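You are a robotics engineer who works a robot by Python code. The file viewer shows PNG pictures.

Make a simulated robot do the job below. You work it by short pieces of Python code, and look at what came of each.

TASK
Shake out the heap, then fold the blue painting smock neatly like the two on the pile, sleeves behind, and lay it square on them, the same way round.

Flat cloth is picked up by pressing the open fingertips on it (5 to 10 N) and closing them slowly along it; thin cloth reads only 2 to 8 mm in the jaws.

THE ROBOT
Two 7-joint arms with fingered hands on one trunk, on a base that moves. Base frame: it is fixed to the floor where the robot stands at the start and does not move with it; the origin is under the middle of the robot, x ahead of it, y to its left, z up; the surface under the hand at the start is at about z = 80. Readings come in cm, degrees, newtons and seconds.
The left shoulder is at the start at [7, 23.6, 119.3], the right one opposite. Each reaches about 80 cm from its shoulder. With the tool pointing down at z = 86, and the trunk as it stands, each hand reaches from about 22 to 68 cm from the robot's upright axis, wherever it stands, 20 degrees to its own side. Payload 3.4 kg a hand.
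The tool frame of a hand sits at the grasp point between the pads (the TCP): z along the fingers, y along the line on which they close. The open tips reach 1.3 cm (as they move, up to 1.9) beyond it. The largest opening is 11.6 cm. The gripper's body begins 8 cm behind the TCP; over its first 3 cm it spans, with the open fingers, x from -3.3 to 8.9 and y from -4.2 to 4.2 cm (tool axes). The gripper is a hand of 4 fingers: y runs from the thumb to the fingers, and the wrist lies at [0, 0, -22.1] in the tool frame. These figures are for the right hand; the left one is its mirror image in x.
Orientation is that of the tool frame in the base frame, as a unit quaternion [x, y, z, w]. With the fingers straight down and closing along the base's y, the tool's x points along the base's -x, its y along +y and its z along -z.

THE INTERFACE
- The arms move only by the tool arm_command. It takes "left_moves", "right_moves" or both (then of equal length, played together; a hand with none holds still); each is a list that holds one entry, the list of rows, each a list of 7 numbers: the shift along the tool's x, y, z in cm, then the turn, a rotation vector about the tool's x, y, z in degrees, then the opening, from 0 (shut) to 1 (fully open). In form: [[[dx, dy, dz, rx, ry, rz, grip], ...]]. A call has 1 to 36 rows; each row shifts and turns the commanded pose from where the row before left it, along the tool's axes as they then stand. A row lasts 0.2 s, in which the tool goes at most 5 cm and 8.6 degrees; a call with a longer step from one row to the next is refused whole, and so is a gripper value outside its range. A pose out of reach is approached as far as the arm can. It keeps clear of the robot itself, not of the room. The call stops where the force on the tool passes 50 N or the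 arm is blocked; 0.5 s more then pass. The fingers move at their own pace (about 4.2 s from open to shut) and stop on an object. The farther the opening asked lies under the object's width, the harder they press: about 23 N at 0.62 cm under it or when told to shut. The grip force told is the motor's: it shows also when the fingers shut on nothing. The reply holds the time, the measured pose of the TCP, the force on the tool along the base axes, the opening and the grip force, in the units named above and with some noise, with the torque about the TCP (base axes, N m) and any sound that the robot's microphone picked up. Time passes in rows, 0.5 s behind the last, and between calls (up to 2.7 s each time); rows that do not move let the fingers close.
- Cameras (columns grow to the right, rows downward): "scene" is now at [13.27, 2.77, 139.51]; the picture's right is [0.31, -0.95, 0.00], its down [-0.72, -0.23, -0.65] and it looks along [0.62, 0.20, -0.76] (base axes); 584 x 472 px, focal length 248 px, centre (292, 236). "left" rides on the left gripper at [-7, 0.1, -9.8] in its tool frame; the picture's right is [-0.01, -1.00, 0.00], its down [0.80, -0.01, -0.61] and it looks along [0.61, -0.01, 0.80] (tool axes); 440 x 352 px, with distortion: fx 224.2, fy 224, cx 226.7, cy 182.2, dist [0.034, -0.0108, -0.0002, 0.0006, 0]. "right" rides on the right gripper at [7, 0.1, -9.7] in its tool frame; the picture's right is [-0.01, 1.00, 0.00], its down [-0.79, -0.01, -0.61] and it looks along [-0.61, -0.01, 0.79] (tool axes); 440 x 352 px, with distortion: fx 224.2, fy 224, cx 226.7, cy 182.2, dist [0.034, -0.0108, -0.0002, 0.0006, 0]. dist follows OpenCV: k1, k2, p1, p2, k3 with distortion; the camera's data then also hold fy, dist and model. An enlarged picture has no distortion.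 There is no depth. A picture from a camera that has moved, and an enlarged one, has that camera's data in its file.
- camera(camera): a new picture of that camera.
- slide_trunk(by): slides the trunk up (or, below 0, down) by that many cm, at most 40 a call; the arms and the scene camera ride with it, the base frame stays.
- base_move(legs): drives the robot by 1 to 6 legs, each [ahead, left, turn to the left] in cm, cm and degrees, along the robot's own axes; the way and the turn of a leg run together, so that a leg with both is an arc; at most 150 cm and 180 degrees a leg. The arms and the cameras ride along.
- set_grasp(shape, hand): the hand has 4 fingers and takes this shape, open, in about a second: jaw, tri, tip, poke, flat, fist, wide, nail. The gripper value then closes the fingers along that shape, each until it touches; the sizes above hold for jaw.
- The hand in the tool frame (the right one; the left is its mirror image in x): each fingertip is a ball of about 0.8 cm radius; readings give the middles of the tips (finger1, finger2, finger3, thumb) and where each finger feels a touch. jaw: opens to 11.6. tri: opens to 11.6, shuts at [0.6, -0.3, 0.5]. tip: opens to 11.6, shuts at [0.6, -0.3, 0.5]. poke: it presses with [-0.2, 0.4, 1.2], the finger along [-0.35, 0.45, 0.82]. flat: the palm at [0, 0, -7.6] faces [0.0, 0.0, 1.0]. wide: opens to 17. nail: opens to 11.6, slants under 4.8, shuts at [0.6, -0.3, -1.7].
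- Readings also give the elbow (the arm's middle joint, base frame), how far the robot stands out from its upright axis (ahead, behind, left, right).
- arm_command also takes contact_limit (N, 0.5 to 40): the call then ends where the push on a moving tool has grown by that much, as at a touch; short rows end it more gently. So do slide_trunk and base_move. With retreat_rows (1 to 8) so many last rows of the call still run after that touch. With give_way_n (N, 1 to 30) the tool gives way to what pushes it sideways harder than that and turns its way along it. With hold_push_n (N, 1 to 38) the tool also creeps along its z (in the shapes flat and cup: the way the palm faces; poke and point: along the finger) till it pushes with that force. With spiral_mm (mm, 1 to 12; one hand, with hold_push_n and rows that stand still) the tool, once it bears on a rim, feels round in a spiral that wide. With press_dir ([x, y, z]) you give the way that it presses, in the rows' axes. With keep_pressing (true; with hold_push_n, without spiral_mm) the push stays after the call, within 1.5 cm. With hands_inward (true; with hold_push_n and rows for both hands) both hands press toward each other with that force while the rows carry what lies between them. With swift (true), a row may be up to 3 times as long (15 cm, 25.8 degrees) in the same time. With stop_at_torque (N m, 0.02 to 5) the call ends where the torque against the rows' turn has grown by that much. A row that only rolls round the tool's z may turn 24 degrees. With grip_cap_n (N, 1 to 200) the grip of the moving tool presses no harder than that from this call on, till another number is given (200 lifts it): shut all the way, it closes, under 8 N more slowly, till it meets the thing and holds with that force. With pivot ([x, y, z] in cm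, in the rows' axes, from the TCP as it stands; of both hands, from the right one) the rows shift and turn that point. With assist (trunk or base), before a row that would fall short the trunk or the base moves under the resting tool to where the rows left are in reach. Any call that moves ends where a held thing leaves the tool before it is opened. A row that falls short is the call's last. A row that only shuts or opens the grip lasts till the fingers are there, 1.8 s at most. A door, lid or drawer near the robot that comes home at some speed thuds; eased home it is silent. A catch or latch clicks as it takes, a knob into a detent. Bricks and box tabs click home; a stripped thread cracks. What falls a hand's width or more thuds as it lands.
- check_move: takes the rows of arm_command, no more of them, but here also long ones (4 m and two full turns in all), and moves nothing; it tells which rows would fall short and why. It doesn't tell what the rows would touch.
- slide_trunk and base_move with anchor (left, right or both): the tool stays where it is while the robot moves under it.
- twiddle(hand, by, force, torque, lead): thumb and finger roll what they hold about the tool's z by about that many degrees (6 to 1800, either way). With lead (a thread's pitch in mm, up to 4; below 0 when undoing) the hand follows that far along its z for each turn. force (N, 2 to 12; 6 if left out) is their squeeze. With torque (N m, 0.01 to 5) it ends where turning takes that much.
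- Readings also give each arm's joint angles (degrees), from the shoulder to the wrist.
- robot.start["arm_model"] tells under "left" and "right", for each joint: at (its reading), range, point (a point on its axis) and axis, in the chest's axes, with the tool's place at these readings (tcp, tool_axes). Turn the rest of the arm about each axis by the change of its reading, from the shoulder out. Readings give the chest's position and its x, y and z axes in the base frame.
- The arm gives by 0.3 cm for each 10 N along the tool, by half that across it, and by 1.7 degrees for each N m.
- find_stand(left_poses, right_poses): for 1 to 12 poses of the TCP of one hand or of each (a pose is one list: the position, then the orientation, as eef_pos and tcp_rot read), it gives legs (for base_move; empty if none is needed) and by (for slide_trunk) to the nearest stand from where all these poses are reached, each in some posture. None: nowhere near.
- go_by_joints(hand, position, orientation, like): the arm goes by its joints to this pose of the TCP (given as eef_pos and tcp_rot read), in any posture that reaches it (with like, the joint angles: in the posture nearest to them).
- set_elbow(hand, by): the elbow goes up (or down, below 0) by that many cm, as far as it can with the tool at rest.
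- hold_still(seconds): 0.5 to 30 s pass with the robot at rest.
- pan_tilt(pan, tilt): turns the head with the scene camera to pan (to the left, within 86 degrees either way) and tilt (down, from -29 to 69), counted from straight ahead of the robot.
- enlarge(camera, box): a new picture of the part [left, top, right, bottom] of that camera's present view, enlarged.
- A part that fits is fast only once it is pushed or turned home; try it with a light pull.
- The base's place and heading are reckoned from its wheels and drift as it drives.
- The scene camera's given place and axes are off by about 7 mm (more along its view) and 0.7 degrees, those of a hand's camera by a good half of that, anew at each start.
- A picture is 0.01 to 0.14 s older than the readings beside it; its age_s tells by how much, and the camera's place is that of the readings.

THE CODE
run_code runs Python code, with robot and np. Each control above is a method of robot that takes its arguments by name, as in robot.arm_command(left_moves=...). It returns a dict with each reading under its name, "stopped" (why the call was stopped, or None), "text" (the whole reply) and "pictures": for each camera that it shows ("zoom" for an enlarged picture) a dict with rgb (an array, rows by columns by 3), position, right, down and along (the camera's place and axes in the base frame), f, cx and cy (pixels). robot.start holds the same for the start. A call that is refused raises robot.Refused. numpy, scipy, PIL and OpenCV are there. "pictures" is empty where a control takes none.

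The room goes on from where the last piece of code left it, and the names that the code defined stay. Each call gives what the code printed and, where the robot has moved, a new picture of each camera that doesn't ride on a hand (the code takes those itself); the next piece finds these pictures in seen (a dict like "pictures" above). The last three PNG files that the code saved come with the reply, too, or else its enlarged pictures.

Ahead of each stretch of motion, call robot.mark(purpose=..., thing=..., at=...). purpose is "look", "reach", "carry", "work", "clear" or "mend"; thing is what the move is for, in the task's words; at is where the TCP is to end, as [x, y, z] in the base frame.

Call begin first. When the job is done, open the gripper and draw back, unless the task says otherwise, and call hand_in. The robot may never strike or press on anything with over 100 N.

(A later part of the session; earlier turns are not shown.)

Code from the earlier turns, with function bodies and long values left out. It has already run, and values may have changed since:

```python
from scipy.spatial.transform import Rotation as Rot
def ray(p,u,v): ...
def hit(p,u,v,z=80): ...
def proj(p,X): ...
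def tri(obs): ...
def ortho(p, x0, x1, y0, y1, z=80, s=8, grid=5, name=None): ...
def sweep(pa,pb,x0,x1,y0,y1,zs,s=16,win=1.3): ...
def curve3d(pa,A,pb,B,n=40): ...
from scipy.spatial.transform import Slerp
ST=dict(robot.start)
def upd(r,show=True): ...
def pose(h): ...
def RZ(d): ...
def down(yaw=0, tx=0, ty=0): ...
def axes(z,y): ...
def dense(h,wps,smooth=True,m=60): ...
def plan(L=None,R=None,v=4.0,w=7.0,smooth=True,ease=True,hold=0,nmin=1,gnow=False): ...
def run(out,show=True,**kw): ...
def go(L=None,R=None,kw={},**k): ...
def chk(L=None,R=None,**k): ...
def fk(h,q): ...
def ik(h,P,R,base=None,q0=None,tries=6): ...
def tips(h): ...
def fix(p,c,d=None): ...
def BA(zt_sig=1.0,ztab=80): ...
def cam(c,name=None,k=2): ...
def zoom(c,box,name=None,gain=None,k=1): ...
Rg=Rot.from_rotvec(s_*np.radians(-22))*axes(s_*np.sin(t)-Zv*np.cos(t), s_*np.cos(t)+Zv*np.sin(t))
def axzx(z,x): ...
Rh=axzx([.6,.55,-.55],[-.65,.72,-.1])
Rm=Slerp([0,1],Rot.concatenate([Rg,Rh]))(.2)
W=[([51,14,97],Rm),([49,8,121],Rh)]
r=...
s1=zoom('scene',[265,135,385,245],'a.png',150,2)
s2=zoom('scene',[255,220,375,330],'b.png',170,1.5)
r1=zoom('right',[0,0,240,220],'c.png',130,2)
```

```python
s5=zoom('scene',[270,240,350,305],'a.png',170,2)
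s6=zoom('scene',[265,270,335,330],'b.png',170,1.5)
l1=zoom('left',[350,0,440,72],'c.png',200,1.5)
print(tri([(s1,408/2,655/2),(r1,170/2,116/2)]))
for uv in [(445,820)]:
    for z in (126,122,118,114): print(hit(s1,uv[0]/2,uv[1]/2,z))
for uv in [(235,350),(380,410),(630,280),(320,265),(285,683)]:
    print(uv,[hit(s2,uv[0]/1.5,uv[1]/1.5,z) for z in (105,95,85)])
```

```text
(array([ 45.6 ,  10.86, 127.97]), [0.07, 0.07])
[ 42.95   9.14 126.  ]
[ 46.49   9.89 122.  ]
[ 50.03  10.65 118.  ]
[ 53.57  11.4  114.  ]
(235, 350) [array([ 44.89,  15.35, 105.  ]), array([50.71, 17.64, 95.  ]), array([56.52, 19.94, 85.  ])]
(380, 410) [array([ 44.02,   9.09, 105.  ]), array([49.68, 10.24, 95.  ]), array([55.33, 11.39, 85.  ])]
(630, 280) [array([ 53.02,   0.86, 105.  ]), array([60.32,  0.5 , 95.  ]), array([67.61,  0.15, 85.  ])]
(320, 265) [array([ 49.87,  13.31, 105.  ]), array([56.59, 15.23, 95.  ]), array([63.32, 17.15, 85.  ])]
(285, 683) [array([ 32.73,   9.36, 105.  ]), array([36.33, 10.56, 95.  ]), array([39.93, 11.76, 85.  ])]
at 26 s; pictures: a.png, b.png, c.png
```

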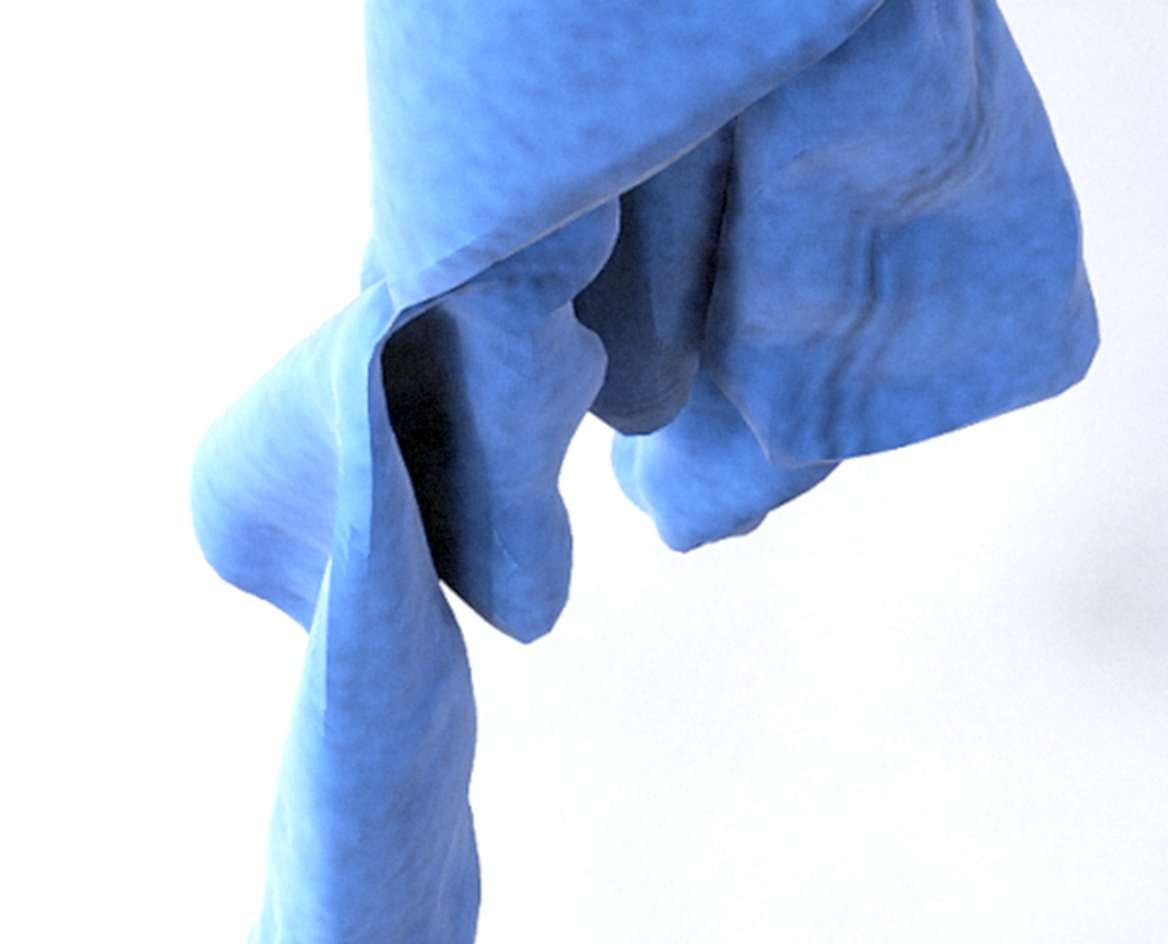

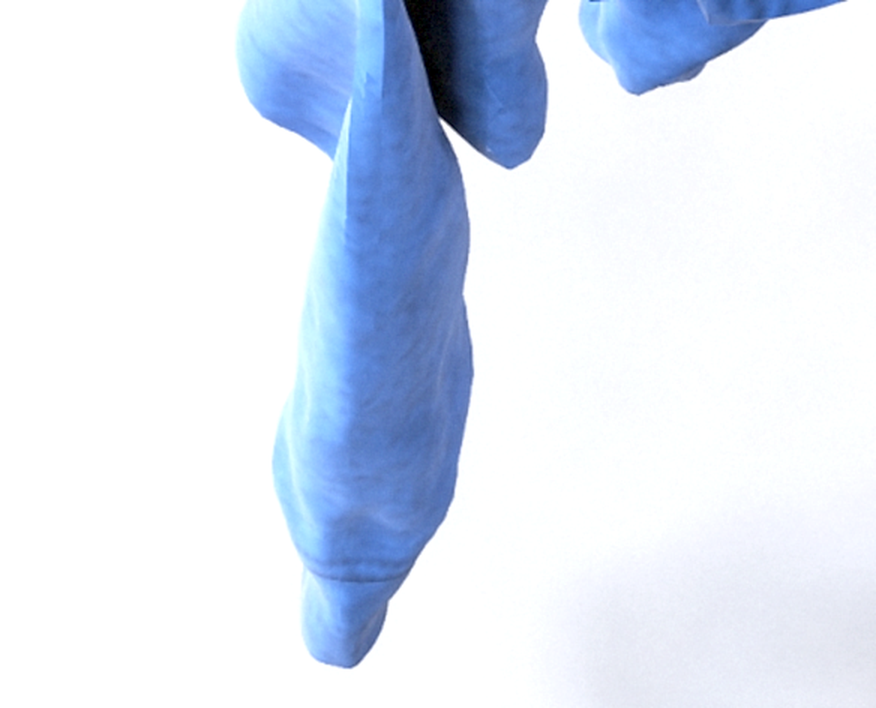

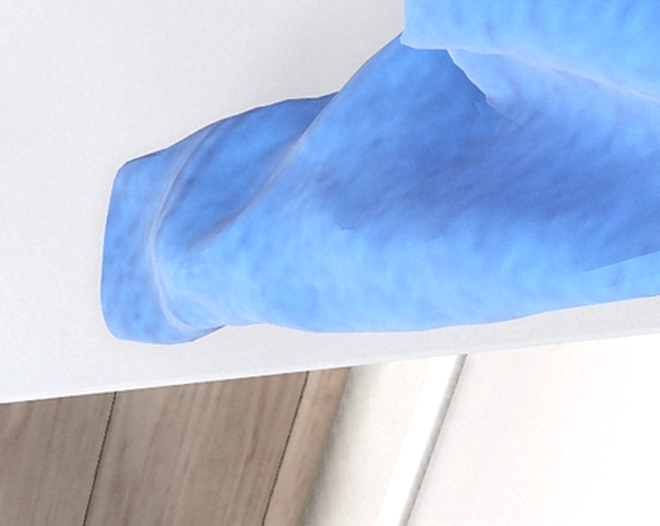

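```python
C2=np.array([44.5,9.5,124.5])
for az,el in [(-35,0),(-45,0),(-55,0),(-45,-15),(-45,15)]:
    d=np.array([np.cos(np.radians(az))*np.cos(np.radians(el)),np.sin(np.radians(az))*np.cos(np.radians(el)),np.sin(np.radians(el))])
    Rl=axzx(d,[0,0,-1])
    print(az,el,ik('left',C2+[0,0,3]+d*1.5,Rl),ik('left',C2+[0,0,3]-d*9,Rl))
d=np.array([.66,-.75,0]);Rl=axzx(d,[0,0,-1])
chk(L=[(C2+[0,0,2]-d*10,Rl,.5),(C2+[0,0,3]+d*1.5,Rl)])
# band direction from the pictures
curve3d(r1,np.array([(0,143),(110,205),(240,270)])/2,s1,np.array([(520,170),(530,350),(528,450),(500,580),(480,710),(445,810)])/2)
curve3d(r1,np.array([(0,185),(110,255),(240,340),(380,445)])/2,s1,np.array([(650,280),(610,400),(570,510),(530,630),(515,740),(490,810)])/2)
curve3d(r1,np.array([(0,53),(150,120),(300,195)])/2,s1,np.array([(478,130),(486,370),(460,520),(443,660),(447,760)])/2)
```

```text
-35 0 (np.float64(0.0), array([ -17.,   15.,   -8.,  143., -141.,   36., -111.]), 1.0, array([  2.,  30., 113.])) (np.float64(5.05), array([ -36.,    5.,   14.,  144.,  -91.,   45., -157.]), 0.0, array([ -7.,  26., 116.]))
-45 0 (np.float64(0.0), array([  65.,   77.,  -93.,  139.,  -57.,  -24., -145.]), 5.0, array([ 15.,  49., 136.])) (np.float64(1.89), array([ -30.,   10.,   22.,  144.,  -87.,   56., -148.]), 0.0, array([ -4.,  29., 115.]))
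-55 0 (np.float64(0.0), array([  -4.,   49.,  -12.,  133.,  -87.,   22., -132.]), 11.0, array([  9.,  44., 121.])) (np.float64(0.0), array([ -24.,   17.,   24.,  139.,  -80.,   62., -146.]), 5.0, array([ -1.,  33., 115.]))
-45 -15 (np.float64(0.0), array([ -36.,  126.,   16.,  142.,  -41.,  -31., -129.]), 2.0, array([ 19.,  45., 151.])) (np.float64(4.28), array([ -15.,   30.,   23.,  144.,  -97.,   64., -117.]), 0.0, array([  4.,  38., 116.]))
-45 15 (np.float64(0.0), array([  13.,   65.,  -47.,  131., -100.,  -24., -120.]), 13.0, array([ 12.,  47., 127.])) (np.float64(0.0), array([ -32.,   -7.,   19.,  137.,  -76.,   61., -172.]), 0.0, array([ -5.,  21., 115.]))
20 rows: left hand would fall short: row 8, 9, 10, 11, 12, 13, 14, 15, 16, 17 (row 8: joint 4 at its end (1 is at the shoulder); short by 0.8 cm and 3.0 degrees; another posture of the arm reaches the last pose; with assist the robot looks for a place from which the rows are in reach)
left fingertips at the last pose, as now bent (base frame): [[50.6, 12.2, 129.5], [50.6, 12.2, 125.7], [40.7, 3.5, 125.6], [40.7, 3.5, 129.4]]
[ 0.  71.5] [ 40.03   7.81 140.82] 0.0 [264.18 160.31]
[ 55.  102.5] [ 43.24   8.4  133.65] 0.0 [253.92 271.78]
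[120. 135.] [ 43.51   8.29 136.38] 0.0 [264.33 208.68]
[ 0.  92.5] [ 44.59   8.29 126.01] 0.0 [251.28 387.43]
[ 55.  127.5] [ 44.47   7.91 131.14] 0.0 [268.93 303.2 ]
[120. 170.] [ 45.64   7.6  133.13] 0.0 [287.76 247.41]
[190.  222.5] [ 46.41   7.07 136.2 ] 0.0 [314.12 172.64]
[ 0.  26.5] [ 40.9    8.74 137.08] 0.0 [234.31 235.13]
[75. 60.] [ 41.14   8.64 139.13] 0.0 [242.86 180.78]
[150.   97.5] [ 42.55   8.99 138.57] 0.0 [242.46 168.72]
at 26 s; pictures: scene
```

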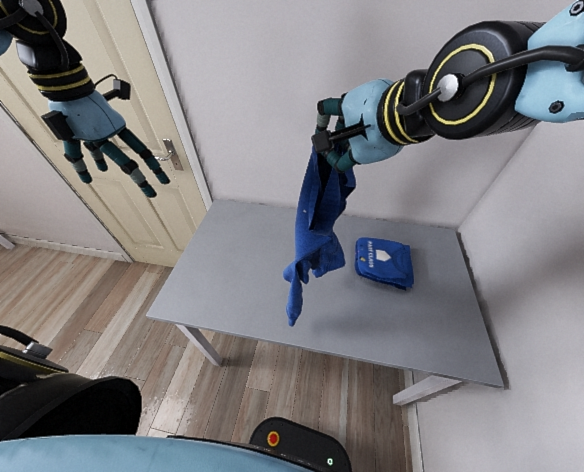

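```python
Rh2=RZ(-20)*Rh
C2=np.array([53.3,9.8,124.5]);az=np.radians(-52);d=np.array([np.cos(az),np.sin(az),0]);Rl=axzx(d,[0,0,-1])
WL=[(C2+[0,0,1]-d*9,Rl,.5)];WR=[([57,7,141],Rh2)]
print(ik('left',WL[0][0],Rl))
o=plan(L=WL,R=WR,v=3,w=6,gnow=True)
t_=robot.check_move(left_moves=[o['left']],right_moves=[o['right']])['text'];print(t_)
if 'every row is in reach' in t_:
    robot.mark(purpose='reach',thing='second hem corner of the blue painting smock',at=list(map(float,C2)))
    run(o)
    l1=cam('left','a.png',2);s1=zoom('scene',[245,115,385,265],'b.png',150,2)
```

```text
(np.float64(0.0), array([ -10.,   25.,   12.,  124.,  -83.,   52., -147.]), 20.0, array([  6.,  36., 115.]))
right hand would fall short: row 11, 12, 13, 14, 15, 16, 17, 18 (row 11: joint 1, 3, 7 at its end (1 is at the shoulder); short by 0.6 cm and 2.0 degrees; another posture of the arm reaches the last pose; with assist the robot looks for a place from which the rows are in reach)
left fingertips at the last pose, as now bent (base frame): [[53.1, 20.4, 127.6], [53.1, 20.4, 123.8], [42.7, 12.3, 123.7], [42.7, 12.3, 127.5]]
right fingertips at the last pose, as now bent (base frame): [[56.7, 8.9, 141.4], [58.3, 5.5, 141.7], [57.6, 5.1, 140.3], [55.9, 8.5, 140.1]]
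at 26 s; pictures: scene
```

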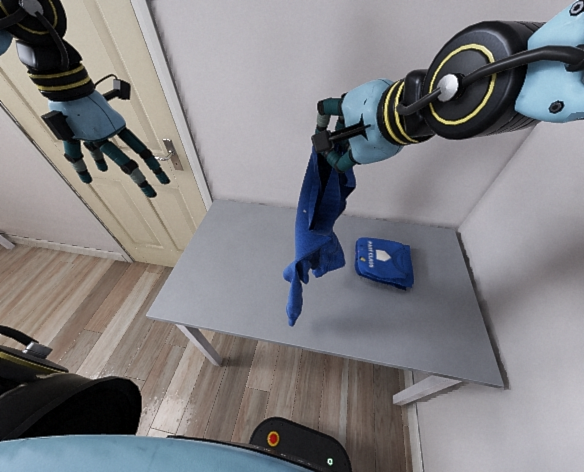

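```python
def world(h,q):
    bs=ST['robot x, y, heading'];B=RZ(bs[2]);p,r,pts=fk(h,q);o=np.array([bs[0],bs[1],ST['chest position'][2]]);return B.apply(p)+o,B.as_matrix()@r,B.apply(pts)+o
q0=np.array(ST['right_joint angles'])
for qs in ([116,17,-85,110,67,-75,70],[90,30,-70,100,70,-70,50],[60,40,-60,100,80,-60,20]):
    e,qq,m,el=ik('right',[57,7,141],Rh2,q0=qs,tries=1);print(e,qq,m,el)
    for f in np.linspace(0,1,6):
        p,r,_=world('right',q0+(qq-q0)*f);print('   ',p,r[:,2],r[:,0])
```

```text
0.0 [106.  17. -83.  95.  59. -71.  58.] 40.0 [ 33. -29. 147.]
    [ 48.55   7.64 141.16] [ 0.61  0.56 -0.56] [-0.71  0.7  -0.07]
    [ 47.42  15.76 144.15] [ 0.57  0.75 -0.34] [-0.81  0.59 -0.05]
    [ 48.65  18.56 148.  ] [ 0.63  0.76 -0.14] [-0.77  0.64 -0.03]
    [ 52.19  16.79 149.45] [ 0.77  0.63 -0.11] [-0.64  0.77  0.  ]
    [ 55.89  12.17 146.74] [ 0.85  0.45 -0.27] [-0.47  0.88 -0.  ]
    [ 57.26   6.56 140.61] [ 0.76  0.31 -0.57] [-0.41  0.91 -0.06]
0.0 [106.  17. -83.  95.  59. -71.  58.] 40.0 [ 33. -29. 147.]
    [ 48.55   7.64 141.16] [ 0.61  0.56 -0.56] [-0.71  0.7  -0.07]
    [ 47.42  15.76 144.15] [ 0.57  0.75 -0.34] [-0.81  0.59 -0.05]
    [ 48.65  18.56 148.  ] [ 0.63  0.76 -0.14] [-0.77  0.64 -0.03]
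    [ 52.19  16.79 149.45] [ 0.77  0.63 -0.11] [-0.64  0.77  0.  ]
    [ 55.89  12.17 146.74] [ 0.85  0.45 -0.27] [-0.47  0.88 -0.  ]
    [ 57.26   6.56 140.61] [ 0.76  0.31 -0.57] [-0.41  0.91 -0.06]
0.0 [106.  17. -83.  95.  59. -71.  58.] 40.0 [ 33. -29. 147.]
    [ 48.55   7.64 141.16] [ 0.61  0.56 -0.56] [-0.71  0.7  -0.07]
    [ 47.42  15.76 144.15] [ 0.57  0.75 -0.34] [-0.81  0.59 -0.05]
    [ 48.65  18.56 148.  ] [ 0.63  0.76 -0.14] [-0.77  0.64 -0.03]
    [ 52.19  16.79 149.45] [ 0.77  0.63 -0.11] [-0.64  0.77  0.  ]
    [ 55.89  12.17 146.74] [ 0.85  0.45 -0.27] [-0.47  0.88 -0.  ]
    [ 57.26   6.56 140.61] [ 0.76  0.31 -0.57] [-0.41  0.91 -0.06]
at 26 s; pictures: none, as the robot has not moved
```

```python
robot.mark(purpose='work',thing='hold the blue painting smock out for the left hand',at=[57,7,141])
r=upd(robot.go_by_joints(hand='right',position=[57,7,141],orientation=list(map(float,Rh2.as_quat())),like=[106,17,-83,95,59,-71,58]))
s1=zoom('scene',[225,95,405,335],'b.png',150,2)
r1=cam('right','a.png',2)
```

```text
Traceback (most recent call last):
  File "code25", line 3, in <module>
    r=upd(robot.go_by_joints(hand='right',position=[57,7,141],orientation=list(map(float,Rh2.as_quat())),like=[106,17,-83,95,59,-71,58]))
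          ~~~~~~~~~~~~~~~~~~^^^^^^^^^^^^^^^^^^^^^^^^^^^^^^^^^^^^^^^^^^^^^^^^^^^^^^^^^^^^^^^^^^^^^^^^^^^^^^^^^^^^^^^^^^^^^^^^^^^^^^^^^^^^
Refused: it found no way there; nothing moved
at 26 s; pictures: scene
```

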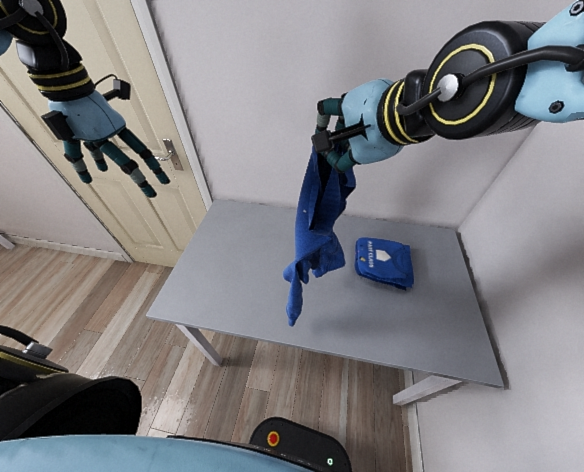

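```python
qq=np.array([106,17,-83,95,59,-71,58.])
Wj=[]
for f in np.linspace(0,1,6)[1:]:
    p,r_,_=world('right',q0+(qq-q0)*f);Wj.append((p,Rot.from_matrix(r_)))
chk(R=Wj)
for zz in ([.8,.35,-.3],[.8,.4,-.1],[.7,.5,-.3],[.65,.45,-.6],[.6,.55,-.55]):
    Rt=axzx(zz,[-zz[1],zz[0],-.1]);print(zz);chk(R=[([57,7,141],Rt)],v=2,w=4)
```

```text
13 rows: every row is in reach
right fingertips at the last pose, as now bent (base frame): [[57.0, 8.5, 141.0], [58.5, 5.0, 141.3], [57.8, 4.6, 139.9], [56.2, 8.0, 139.7]]
[0.8, 0.35, -0.3]
8 rows: right hand would fall short: row 3 (row 3: joint 1, 7 at its end (1 is at the shoulder); short by 1.1 cm and 4.0 degrees; another posture of the arm reaches the last pose; with assist the robot looks for a place from which the rows are in reach)
right fingertips at the last pose, as now bent (base frame): [[56.5, 8.9, 141.5], [58.1, 5.4, 141.9], [57.8, 5.1, 140.3], [56.1, 8.5, 140.0]]
[0.8, 0.4, -0.1]
10 rows: every row is in reach
right fingertips at the last pose, as now bent (base frame): [[56.3, 8.8, 141.6], [58.0, 5.4, 142.0], [58.0, 5.2, 140.4], [56.2, 8.6, 140.0]]
[0.7, 0.5, -0.3]
7 rows: every row is in reach
right fingertips at the last pose, as now bent (base frame): [[56.1, 8.7, 141.5], [58.4, 5.7, 141.9], [58.2, 5.3, 140.3], [55.8, 8.3, 140.0]]
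[0.65, 0.45, -0.6]
7 rows: every row is in reach
right fingertips at the last pose, as now bent (base frame): [[56.2, 8.8, 141.4], [58.6, 5.8, 141.7], [57.9, 5.2, 140.3], [55.5, 8.1, 140.1]]
[0.6, 0.55, -0.55]
7 rows: every row is in reach
right fingertips at the last pose, as now bent (base frame): [[56.0, 8.7, 141.4], [58.7, 6.0, 141.7], [58.2, 5.4, 140.3], [55.4, 8.0, 140.1]]
at 26 s; pictures: scene
```

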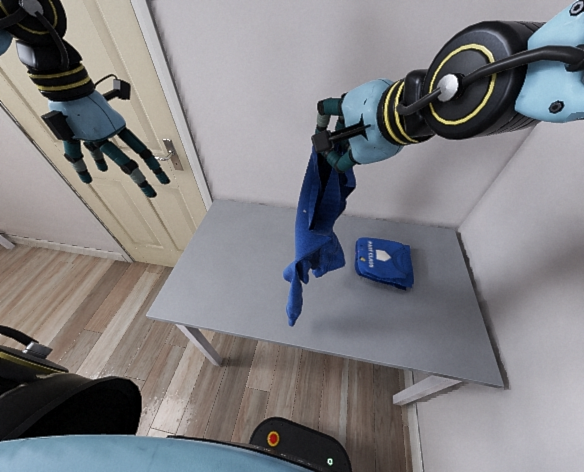

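```python
Ra=axzx([.68,.66,-.25],[-.66,.68,-.08]);Rh2=axzx([.84,.4,-.3],[-.4,.84,-.08])
WR=[([51,9,141.5],Ra),([57,7,141],Rh2)]
C2=np.array([53.5,9.8,124.5]);Pl,Rl0=pose('left');Pe=C2+[0,0,1]-d*9
WL=[((Pl+Pe)/2+[1,1,0],Slerp([0,1],Rot.concatenate([Rl0,Rl]))(.5),.5),(Pe,Rl,.5)]
o=plan(L=WL,R=WR,v=3,w=6,gnow=True)
t_=robot.check_move(left_moves=[o['left']],right_moves=[o['right']])['text'];print(t_)
if 'every row is in reach' in t_:
    robot.mark(purpose='reach',thing='second hem corner of the blue painting smock',at=list(map(float,C2)))
    run(o)
    l1=cam('left','a.png',2);s1=zoom('scene',[245,115,385,265],'b.png',150,2)
```

```text
every row is in reach
left fingertips at the last pose, as now bent (base frame): [[53.3, 20.4, 127.6], [53.3, 20.4, 123.8], [42.9, 12.3, 123.7], [42.9, 12.3, 127.5]]
right fingertips at the last pose, as now bent (base frame): [[56.5, 8.8, 141.6], [58.2, 5.5, 141.8], [57.9, 5.2, 140.3], [56.1, 8.5, 140.0]]
t 31.7 stopped None
  left [ 47.83  16.75 125.6 ] z [ 0.62 -0.79 -0.  ] F [-2.8, 1.5, 1.3] w 5.8 gf 0.1 J [-8.3, 18.8, 13.4, 125.0, -87.9, 57.0, -145.3]
  right [ 57.05   6.98 141.13] z [ 0.86  0.4  -0.3 ] F [-2.4, 0.9, -2.6] w 1.12 gf 22.3 J [155.8, 0.2, -138.6, 108.6, 38.3, -28.7, 129.3]
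at 33 s; pictures: scene, a.png, b.png
```

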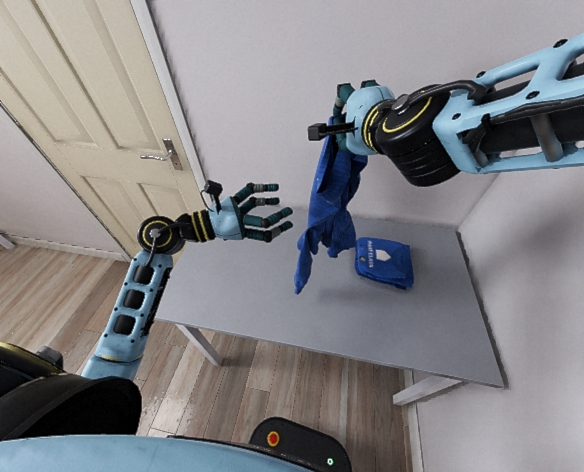

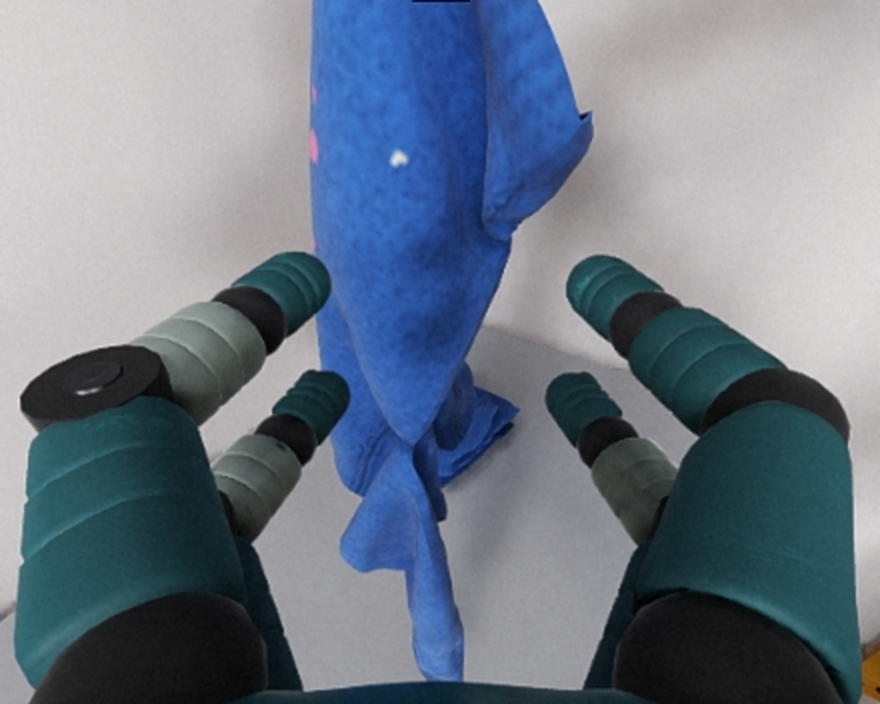

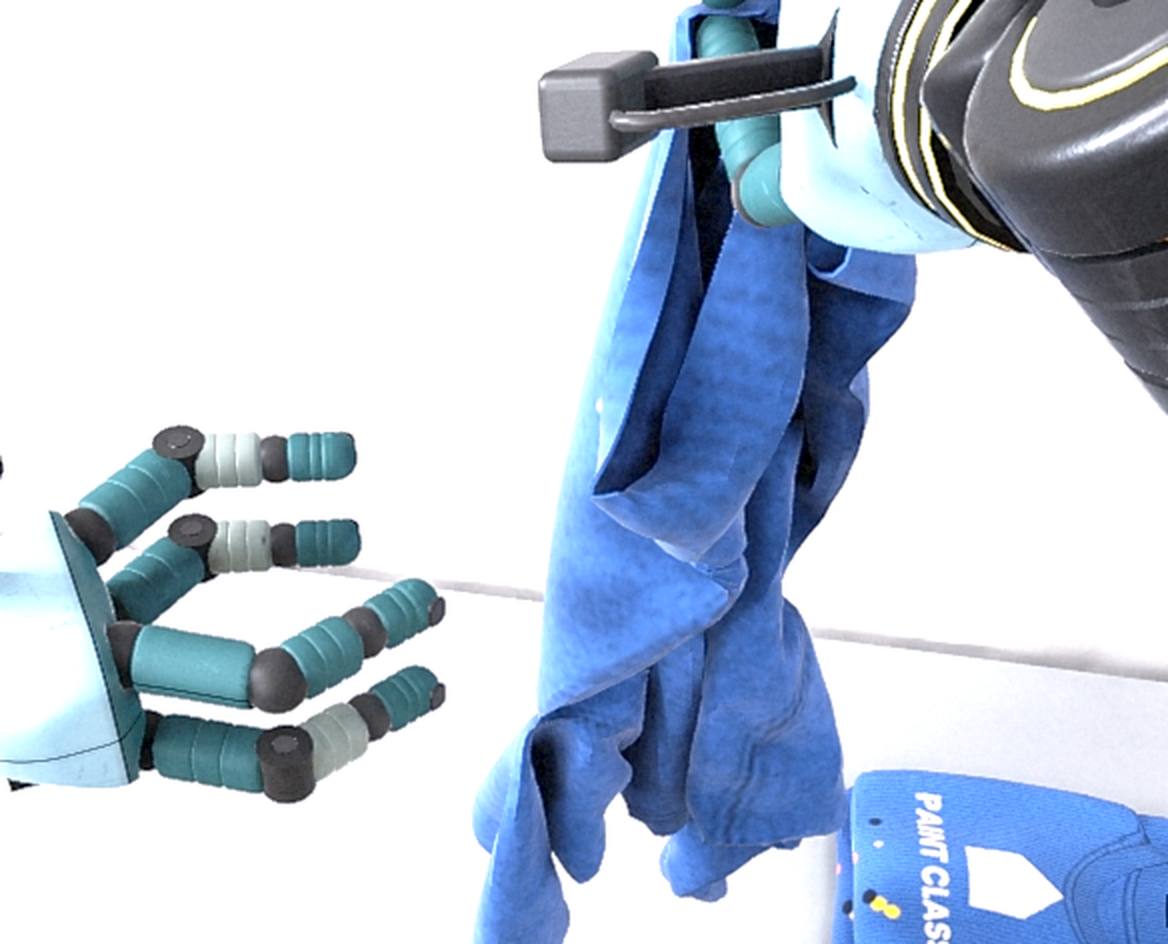

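```python
l2=zoom('left',[200,0,350,130],'a.png',170,2);s2=zoom('scene',[300,140,370,220],'b.png',150,2)
l3=zoom('left',[150,160,280,300],'c.png',170,2)
print(tri([(l1,592/2,112/2),(s1,595/2,494/2)]),tri([(l1,399/2,158/2),(s1,600/2,406/2)]),tri([(l1,412/2,445/2),(s1,540/2,714/2)]),tri([(l1,505/2,238/2),(s1,700/2,560/2)]))
print(tips('left'),proj(l1,tips('left'))*2,proj(s1,tips('left'))*2)
```

```text
(array([ 48.35,   9.22, 130.16]), [0.12, 0.12]) (array([ 55.37,  10.62, 128.05]), [0.1, 0.1]) (array([ 54.57,  11.85, 113.21]), [0.2, 0.2]) (array([ 52.93,   6.33, 124.24]), [0.28, 0.28])
[[ 51.02  18.6  127.52]
 [ 51.    18.7  123.69]
 [ 45.24  14.08 123.62]
 [ 45.16  14.08 127.5 ]] [[300.6  269.26]
 [324.39 390.38]
 [573.99 391.97]
 [604.55 273.22]] [[330.41 455.6 ]
 [333.65 543.82]
 [407.7  689.61]
 [404.45 602.2 ]]
at 33 s; pictures: a.png, b.png, c.png
```

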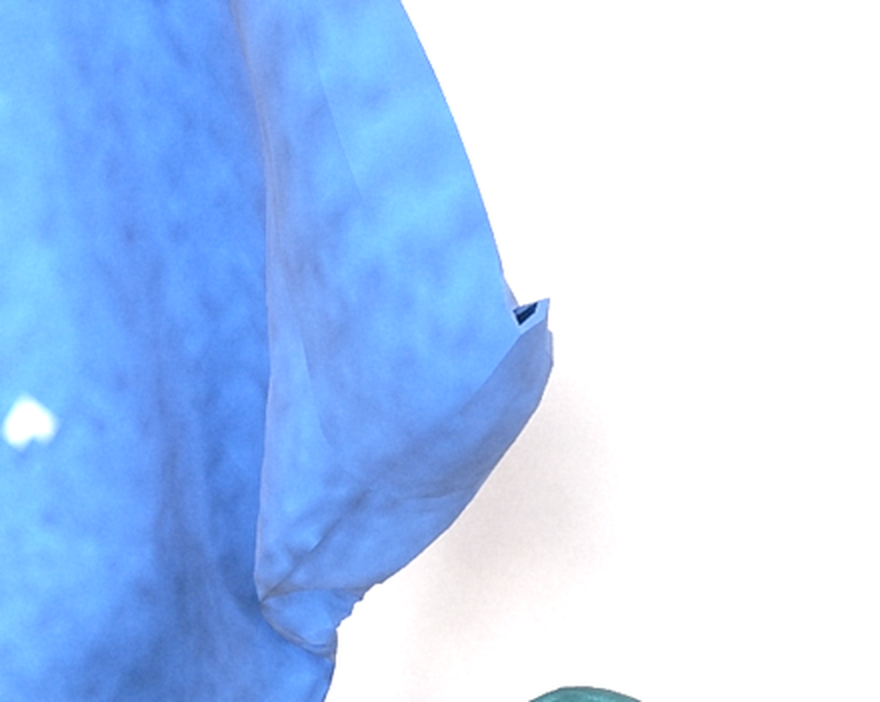

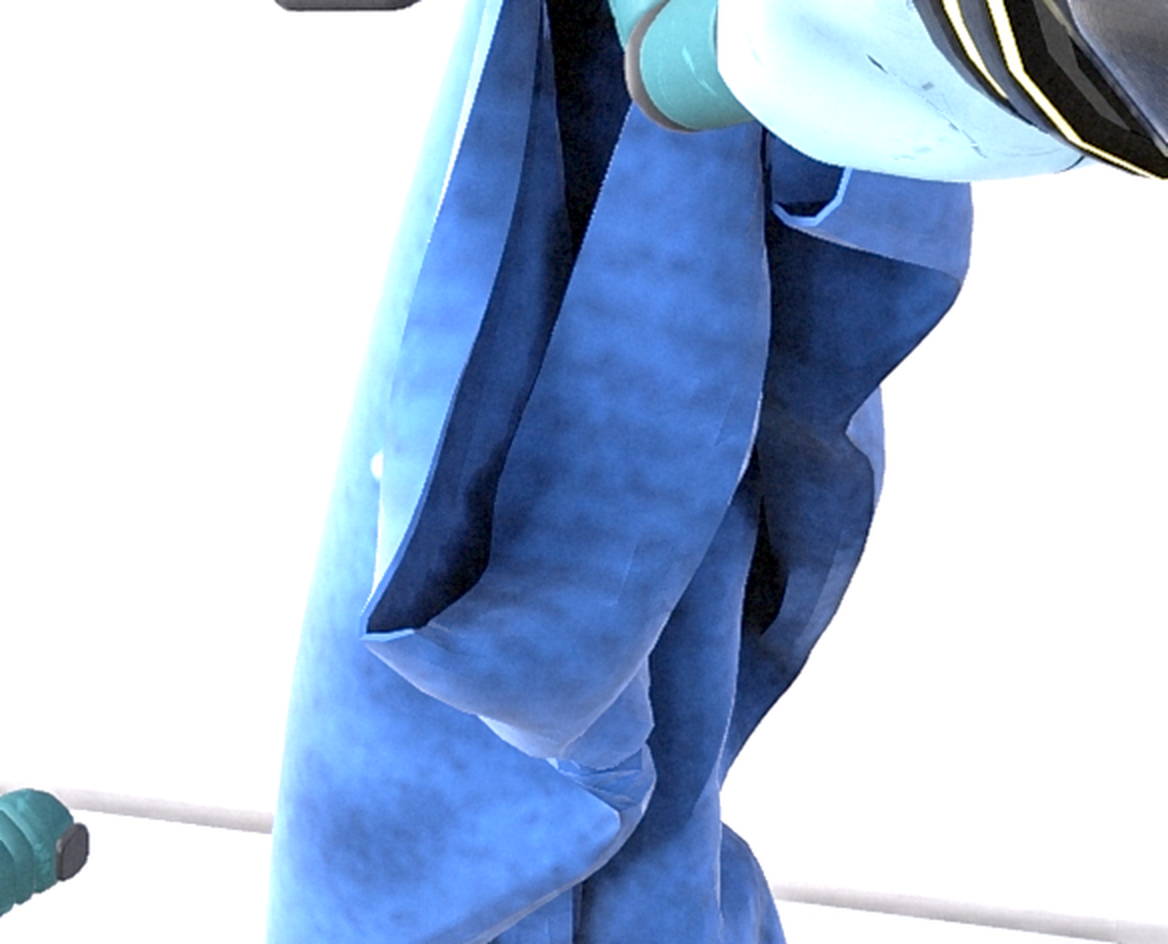

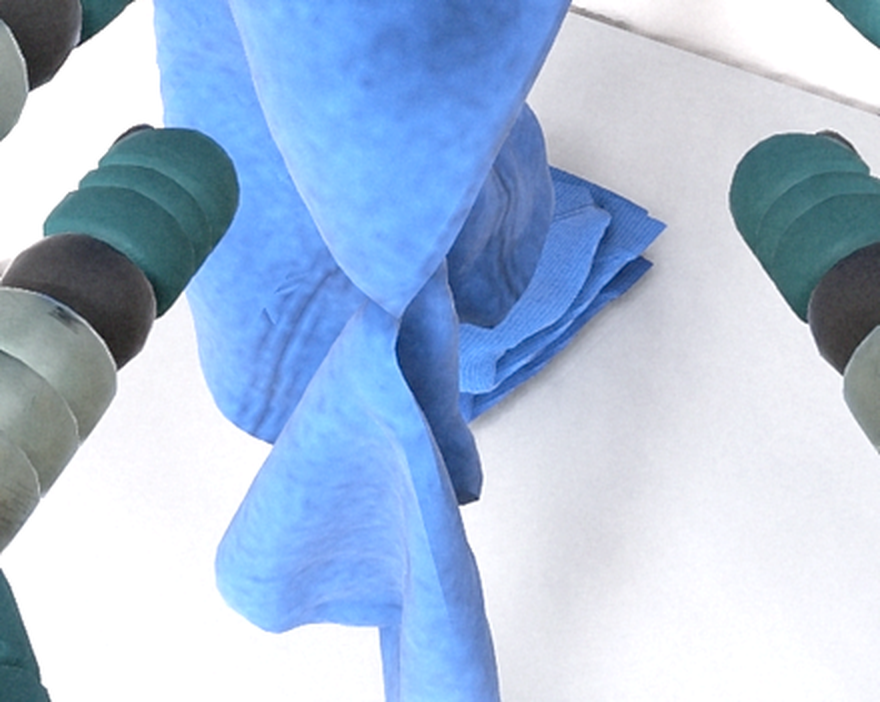

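```python
print(tri([(l2,520/2,333/2),(s2,364/2,636/2)]),tri([(l2,548/2,299/2),(s2,420/2,630/2)]))
print('front edge');curve3d(l2,np.array([(500,262),(470,165),(440,85),(402,0)])/2,s2,np.array([(365,622),(410,535),(440,440),(480,320),(520,180),(535,50)])/2)
print('band line');curve3d(l2,np.array([(330,445),(262,598),(335,650)])/2,s2,np.array([(364,636),(420,690),(480,715),(555,762),(640,750)])/2)
print('crease');curve3d(l2,np.array([(258,560),(270,380),(262,180)])/2,s2,np.array([(555,762),(620,690),(670,610),(750,460),(770,300)])/2)
print(cam('right')['position'],l2['position'])
az=np.radians(-33);d=np.array([np.cos(az),np.sin(az),0.05]);Rl=axzx(d,[0,0,-1])
P2=np.array([51.5,7.9,130.4])
print(ik('left',P2-.5*d,Rl),Rl.apply([-7.5,0,-9.7])+P2-.5*d)
for sg in(2.9,.8):
    T4=Rl.apply([[-1.9,sg,0],[1.9,sg,0],[1.9,-sg,0],[-1.9,-sg,0]])+P2
    print(proj(l2,T4)*2,proj(s2,T4)*2)
```

```text
(array([ 48.64,   9.35, 129.81]), [0.13, 0.13]) (array([ 48.74,   8.49, 130.05]), [0.13, 0.13])
front edge
[250. 131.] [ 48.95   9.29 130.38] 0.0 [187.21 301.9 ]
[235.   82.5] [ 49.65   8.97 131.25] 0.0 [204.62 268.23]
[220.   42.5] [ 50.2    8.87 131.98] 0.0 [213.85 239.48]
[201.   0.] [ 50.86   8.76 132.74] 0.01 [224.35 206.95]
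band line
[165.  222.5] [ 50.74   9.74 128.21] 0.0 [182. 318.]
[131. 299.] [ 52.87   7.99 125.2 ] 0.0 [238.49 356.87]
[167.5 325. ] [ 52.56   6.48 124.25] 0.36 [277.31 380.88]
crease
[129. 280.] [ 54.51   5.75 124.88] 0.0 [308.2  346.99]
[135. 190.] [ 55.04   4.86 127.65] 0.01 [347.46 281.63]
[131.  90.] [ 55.73   4.39 130.52] 0.01 [378.37 203.07]
[ 45.93   8.9  143.68] [ 41.86  24.28 132.41]
(np.float64(0.0), array([  -3.,   11.,  -11.,  135., -145.,   38., -106.]), 9.0, array([  9.,  28., 112.])) [ 42.64  13.65 137.38]
[[163.17  46.62]
 [158.67 400.08]
 [533.46 373.17]
 [596.35  49.45]] [[377.25 344.18]
 [368.69 529.92]
 [614.91 702.52]
 [640.49 515.98]]
[[330.25  47.71]
 [301.96 389.79]
 [405.17 382.38]
 [449.47  48.49]] [[468.69 403.86]
 [454.43 590.03]
 [522.3  637.6 ]
 [541.23 451.2 ]]
at 33 s; pictures: none, as the robot has not moved
```

```python
P2=np.array([51.9,7.75,130.1]);T2=P2-.5*d
W=[(T2-d*6,Rl,.37),(T2,Rl,.37)]
chk(L=W)
go(L=W,v=2,w=5,gnow=True)
l2=zoom('left',[110,20,340,220],'a.png',170,2);s2=zoom('scene',[280,140,370,220],'b.png',150,1.5)
```

```text
7 rows: every row is in reach
left fingertips at the last pose, as now bent (base frame): [[53.8, 10.8, 132.0], [53.9, 10.7, 128.2], [49.9, 4.5, 128.2], [49.7, 4.7, 132.0]]
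t 35.5 stopped None
  left [ 51.42   7.87 130.14] z [ 0.84 -0.55  0.05] F [-3.7, 1.2, 1.3] w 4.28 gf 0.1 J [-4.4, -0.9, -7.7, 134.3, -141.7, 44.3, -119.7]
  right [ 57.06   6.9  141.13] z [ 0.86  0.4  -0.3 ] F [-2.5, 1.0, -2.8] w 1.12 gf 23.4 J [155.7, 0.2, -138.5, 108.6, 38.1, -28.8, 129.4]
at 36 s; pictures: scene, a.png, b.png
```

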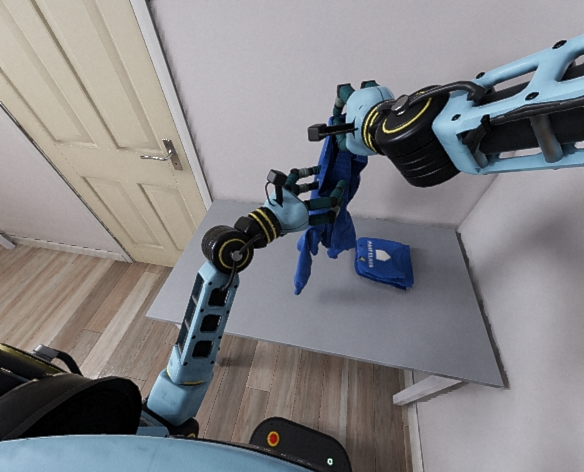

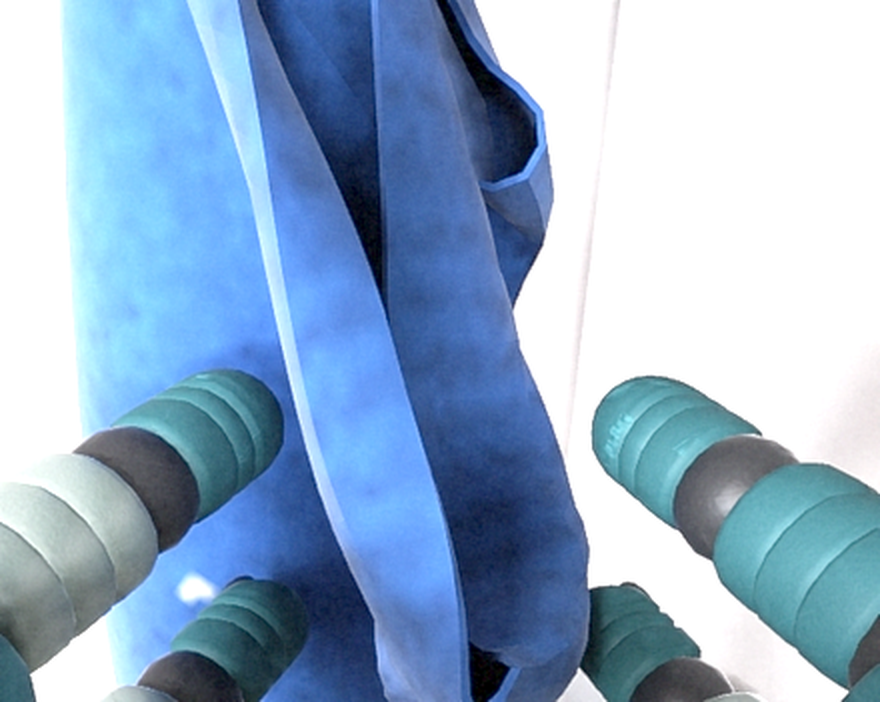

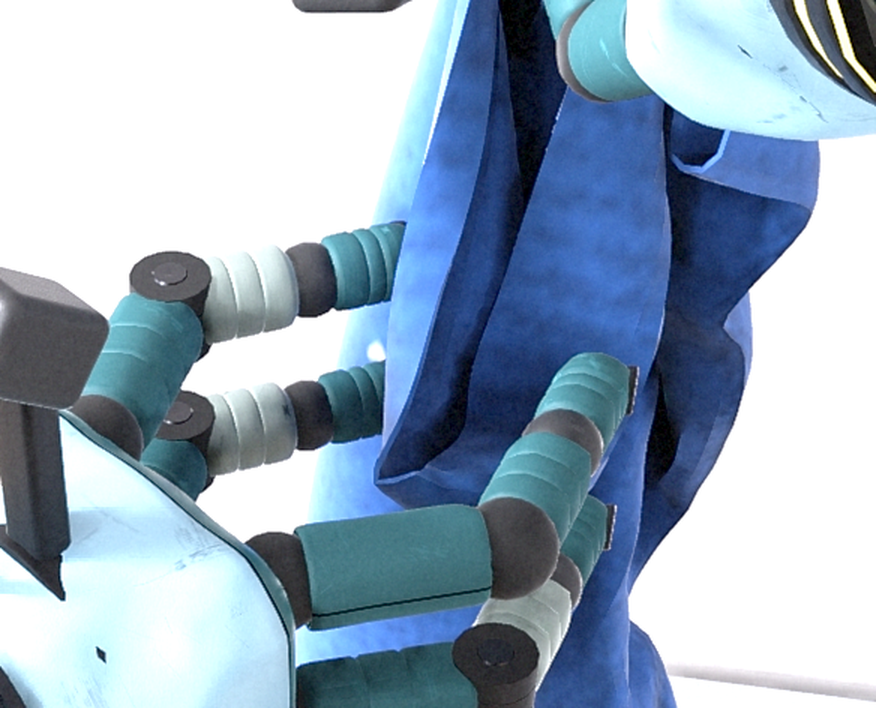

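```python
r=run({'left':[[0,0,0,0,0,0,0.0]]*2})
print(ST['left_fingertips'])
l2=zoom('left',[110,20,340,220],'a.png',170,2)
```

```text
t 38.6 stopped None
  left [ 51.42   7.88 130.15] z [ 0.83 -0.55  0.05] F [-3.7, 1.2, 1.8] w 0.0 gf 22.8 J [-4.4, -0.9, -7.7, 134.3, -141.6, 44.4, -119.6]
  right [ 57.05   6.92 141.13] z [ 0.86  0.4  -0.3 ] F [-2.4, 0.9, -3.0] w 1.12 gf 23.0 J [155.7, 0.3, -138.6, 108.6, 38.1, -28.8, 129.3]
[[-1.89, 0.46, 0.64], [1.93, 0.11, 0.42], [1.92, -1.6, 0.34], [-1.86, -0.56, 0.48]]
at 39 s; pictures: scene, a.png
```

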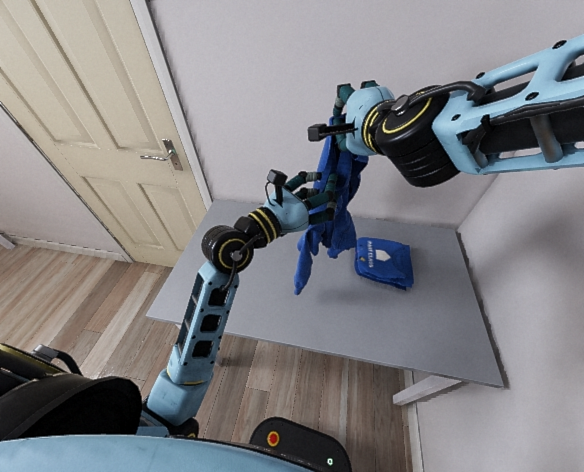

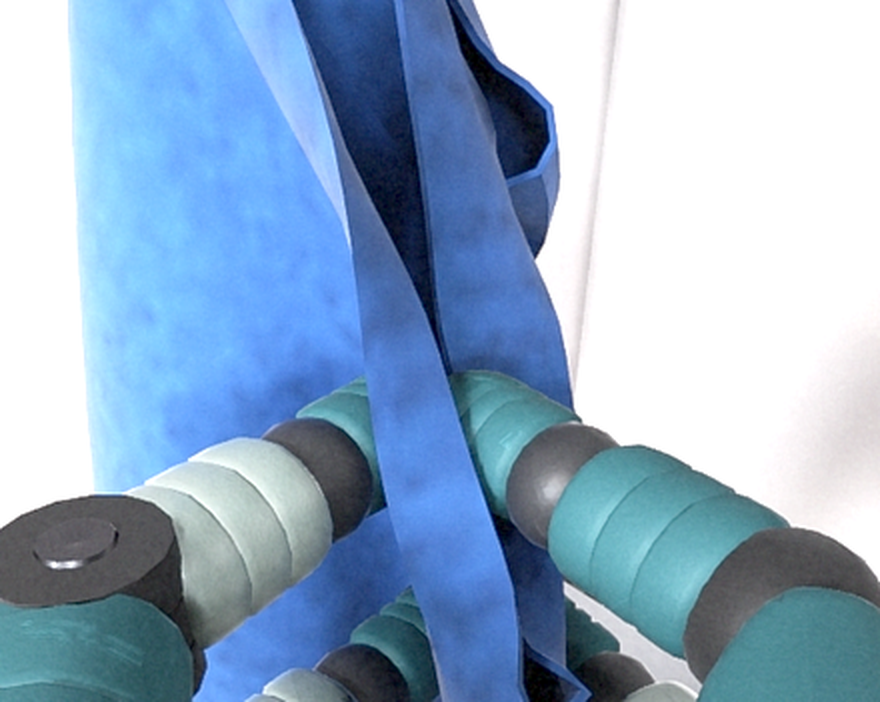

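```python
s2=zoom('scene',[280,140,370,220],'b.png',150,1.5)
RL2=axzx([.84,-.42,-.25],[.42,.84,.2])
Pl,Rl0=pose('left')
W=[([53.5,15,133.5],Slerp([0,1],Rot.concatenate([Rl0,RL2]))(.5)),([56.5,20,141],RL2)]
o=plan(L=W,v=2.5,w=7)
t_=robot.check_move(left_moves=[o['left']])['text'];print(t_)
if 'every row is in reach' in t_:
    robot.mark(purpose='work',thing='spread the hem of the blue painting smock',at=[56.5,20,141])
    run(o)
    l1=cam('left','a.png',2);s1=zoom('scene',[190,70,430,320],'c.png',170,2)
```

```text
every row is in reach
left fingertips at the last pose, as now bent (base frame): [[56.1, 18.0, 140.9], [57.7, 21.5, 141.3], [57.5, 22.0, 139.8], [55.9, 18.4, 140.0]]
t 43.2 stopped None
  left [ 56.46  20.06 140.97] z [ 0.86 -0.43 -0.26] F [-1.9, -0.6, 1.3] w 0.0 gf 23.1 J [41.3, 61.0, -18.9, 125.9, -122.4, 53.0, -167.0]
  right [ 57.07   6.99 141.14] z [ 0.86  0.4  -0.3 ] F [-2.4, 0.9, -2.6] w 1.12 gf 23.3 J [156.0, 0.3, -138.6, 108.7, 38.3, -28.7, 129.3]
at 45 s; pictures: scene, b.png, a.png, c.png
```

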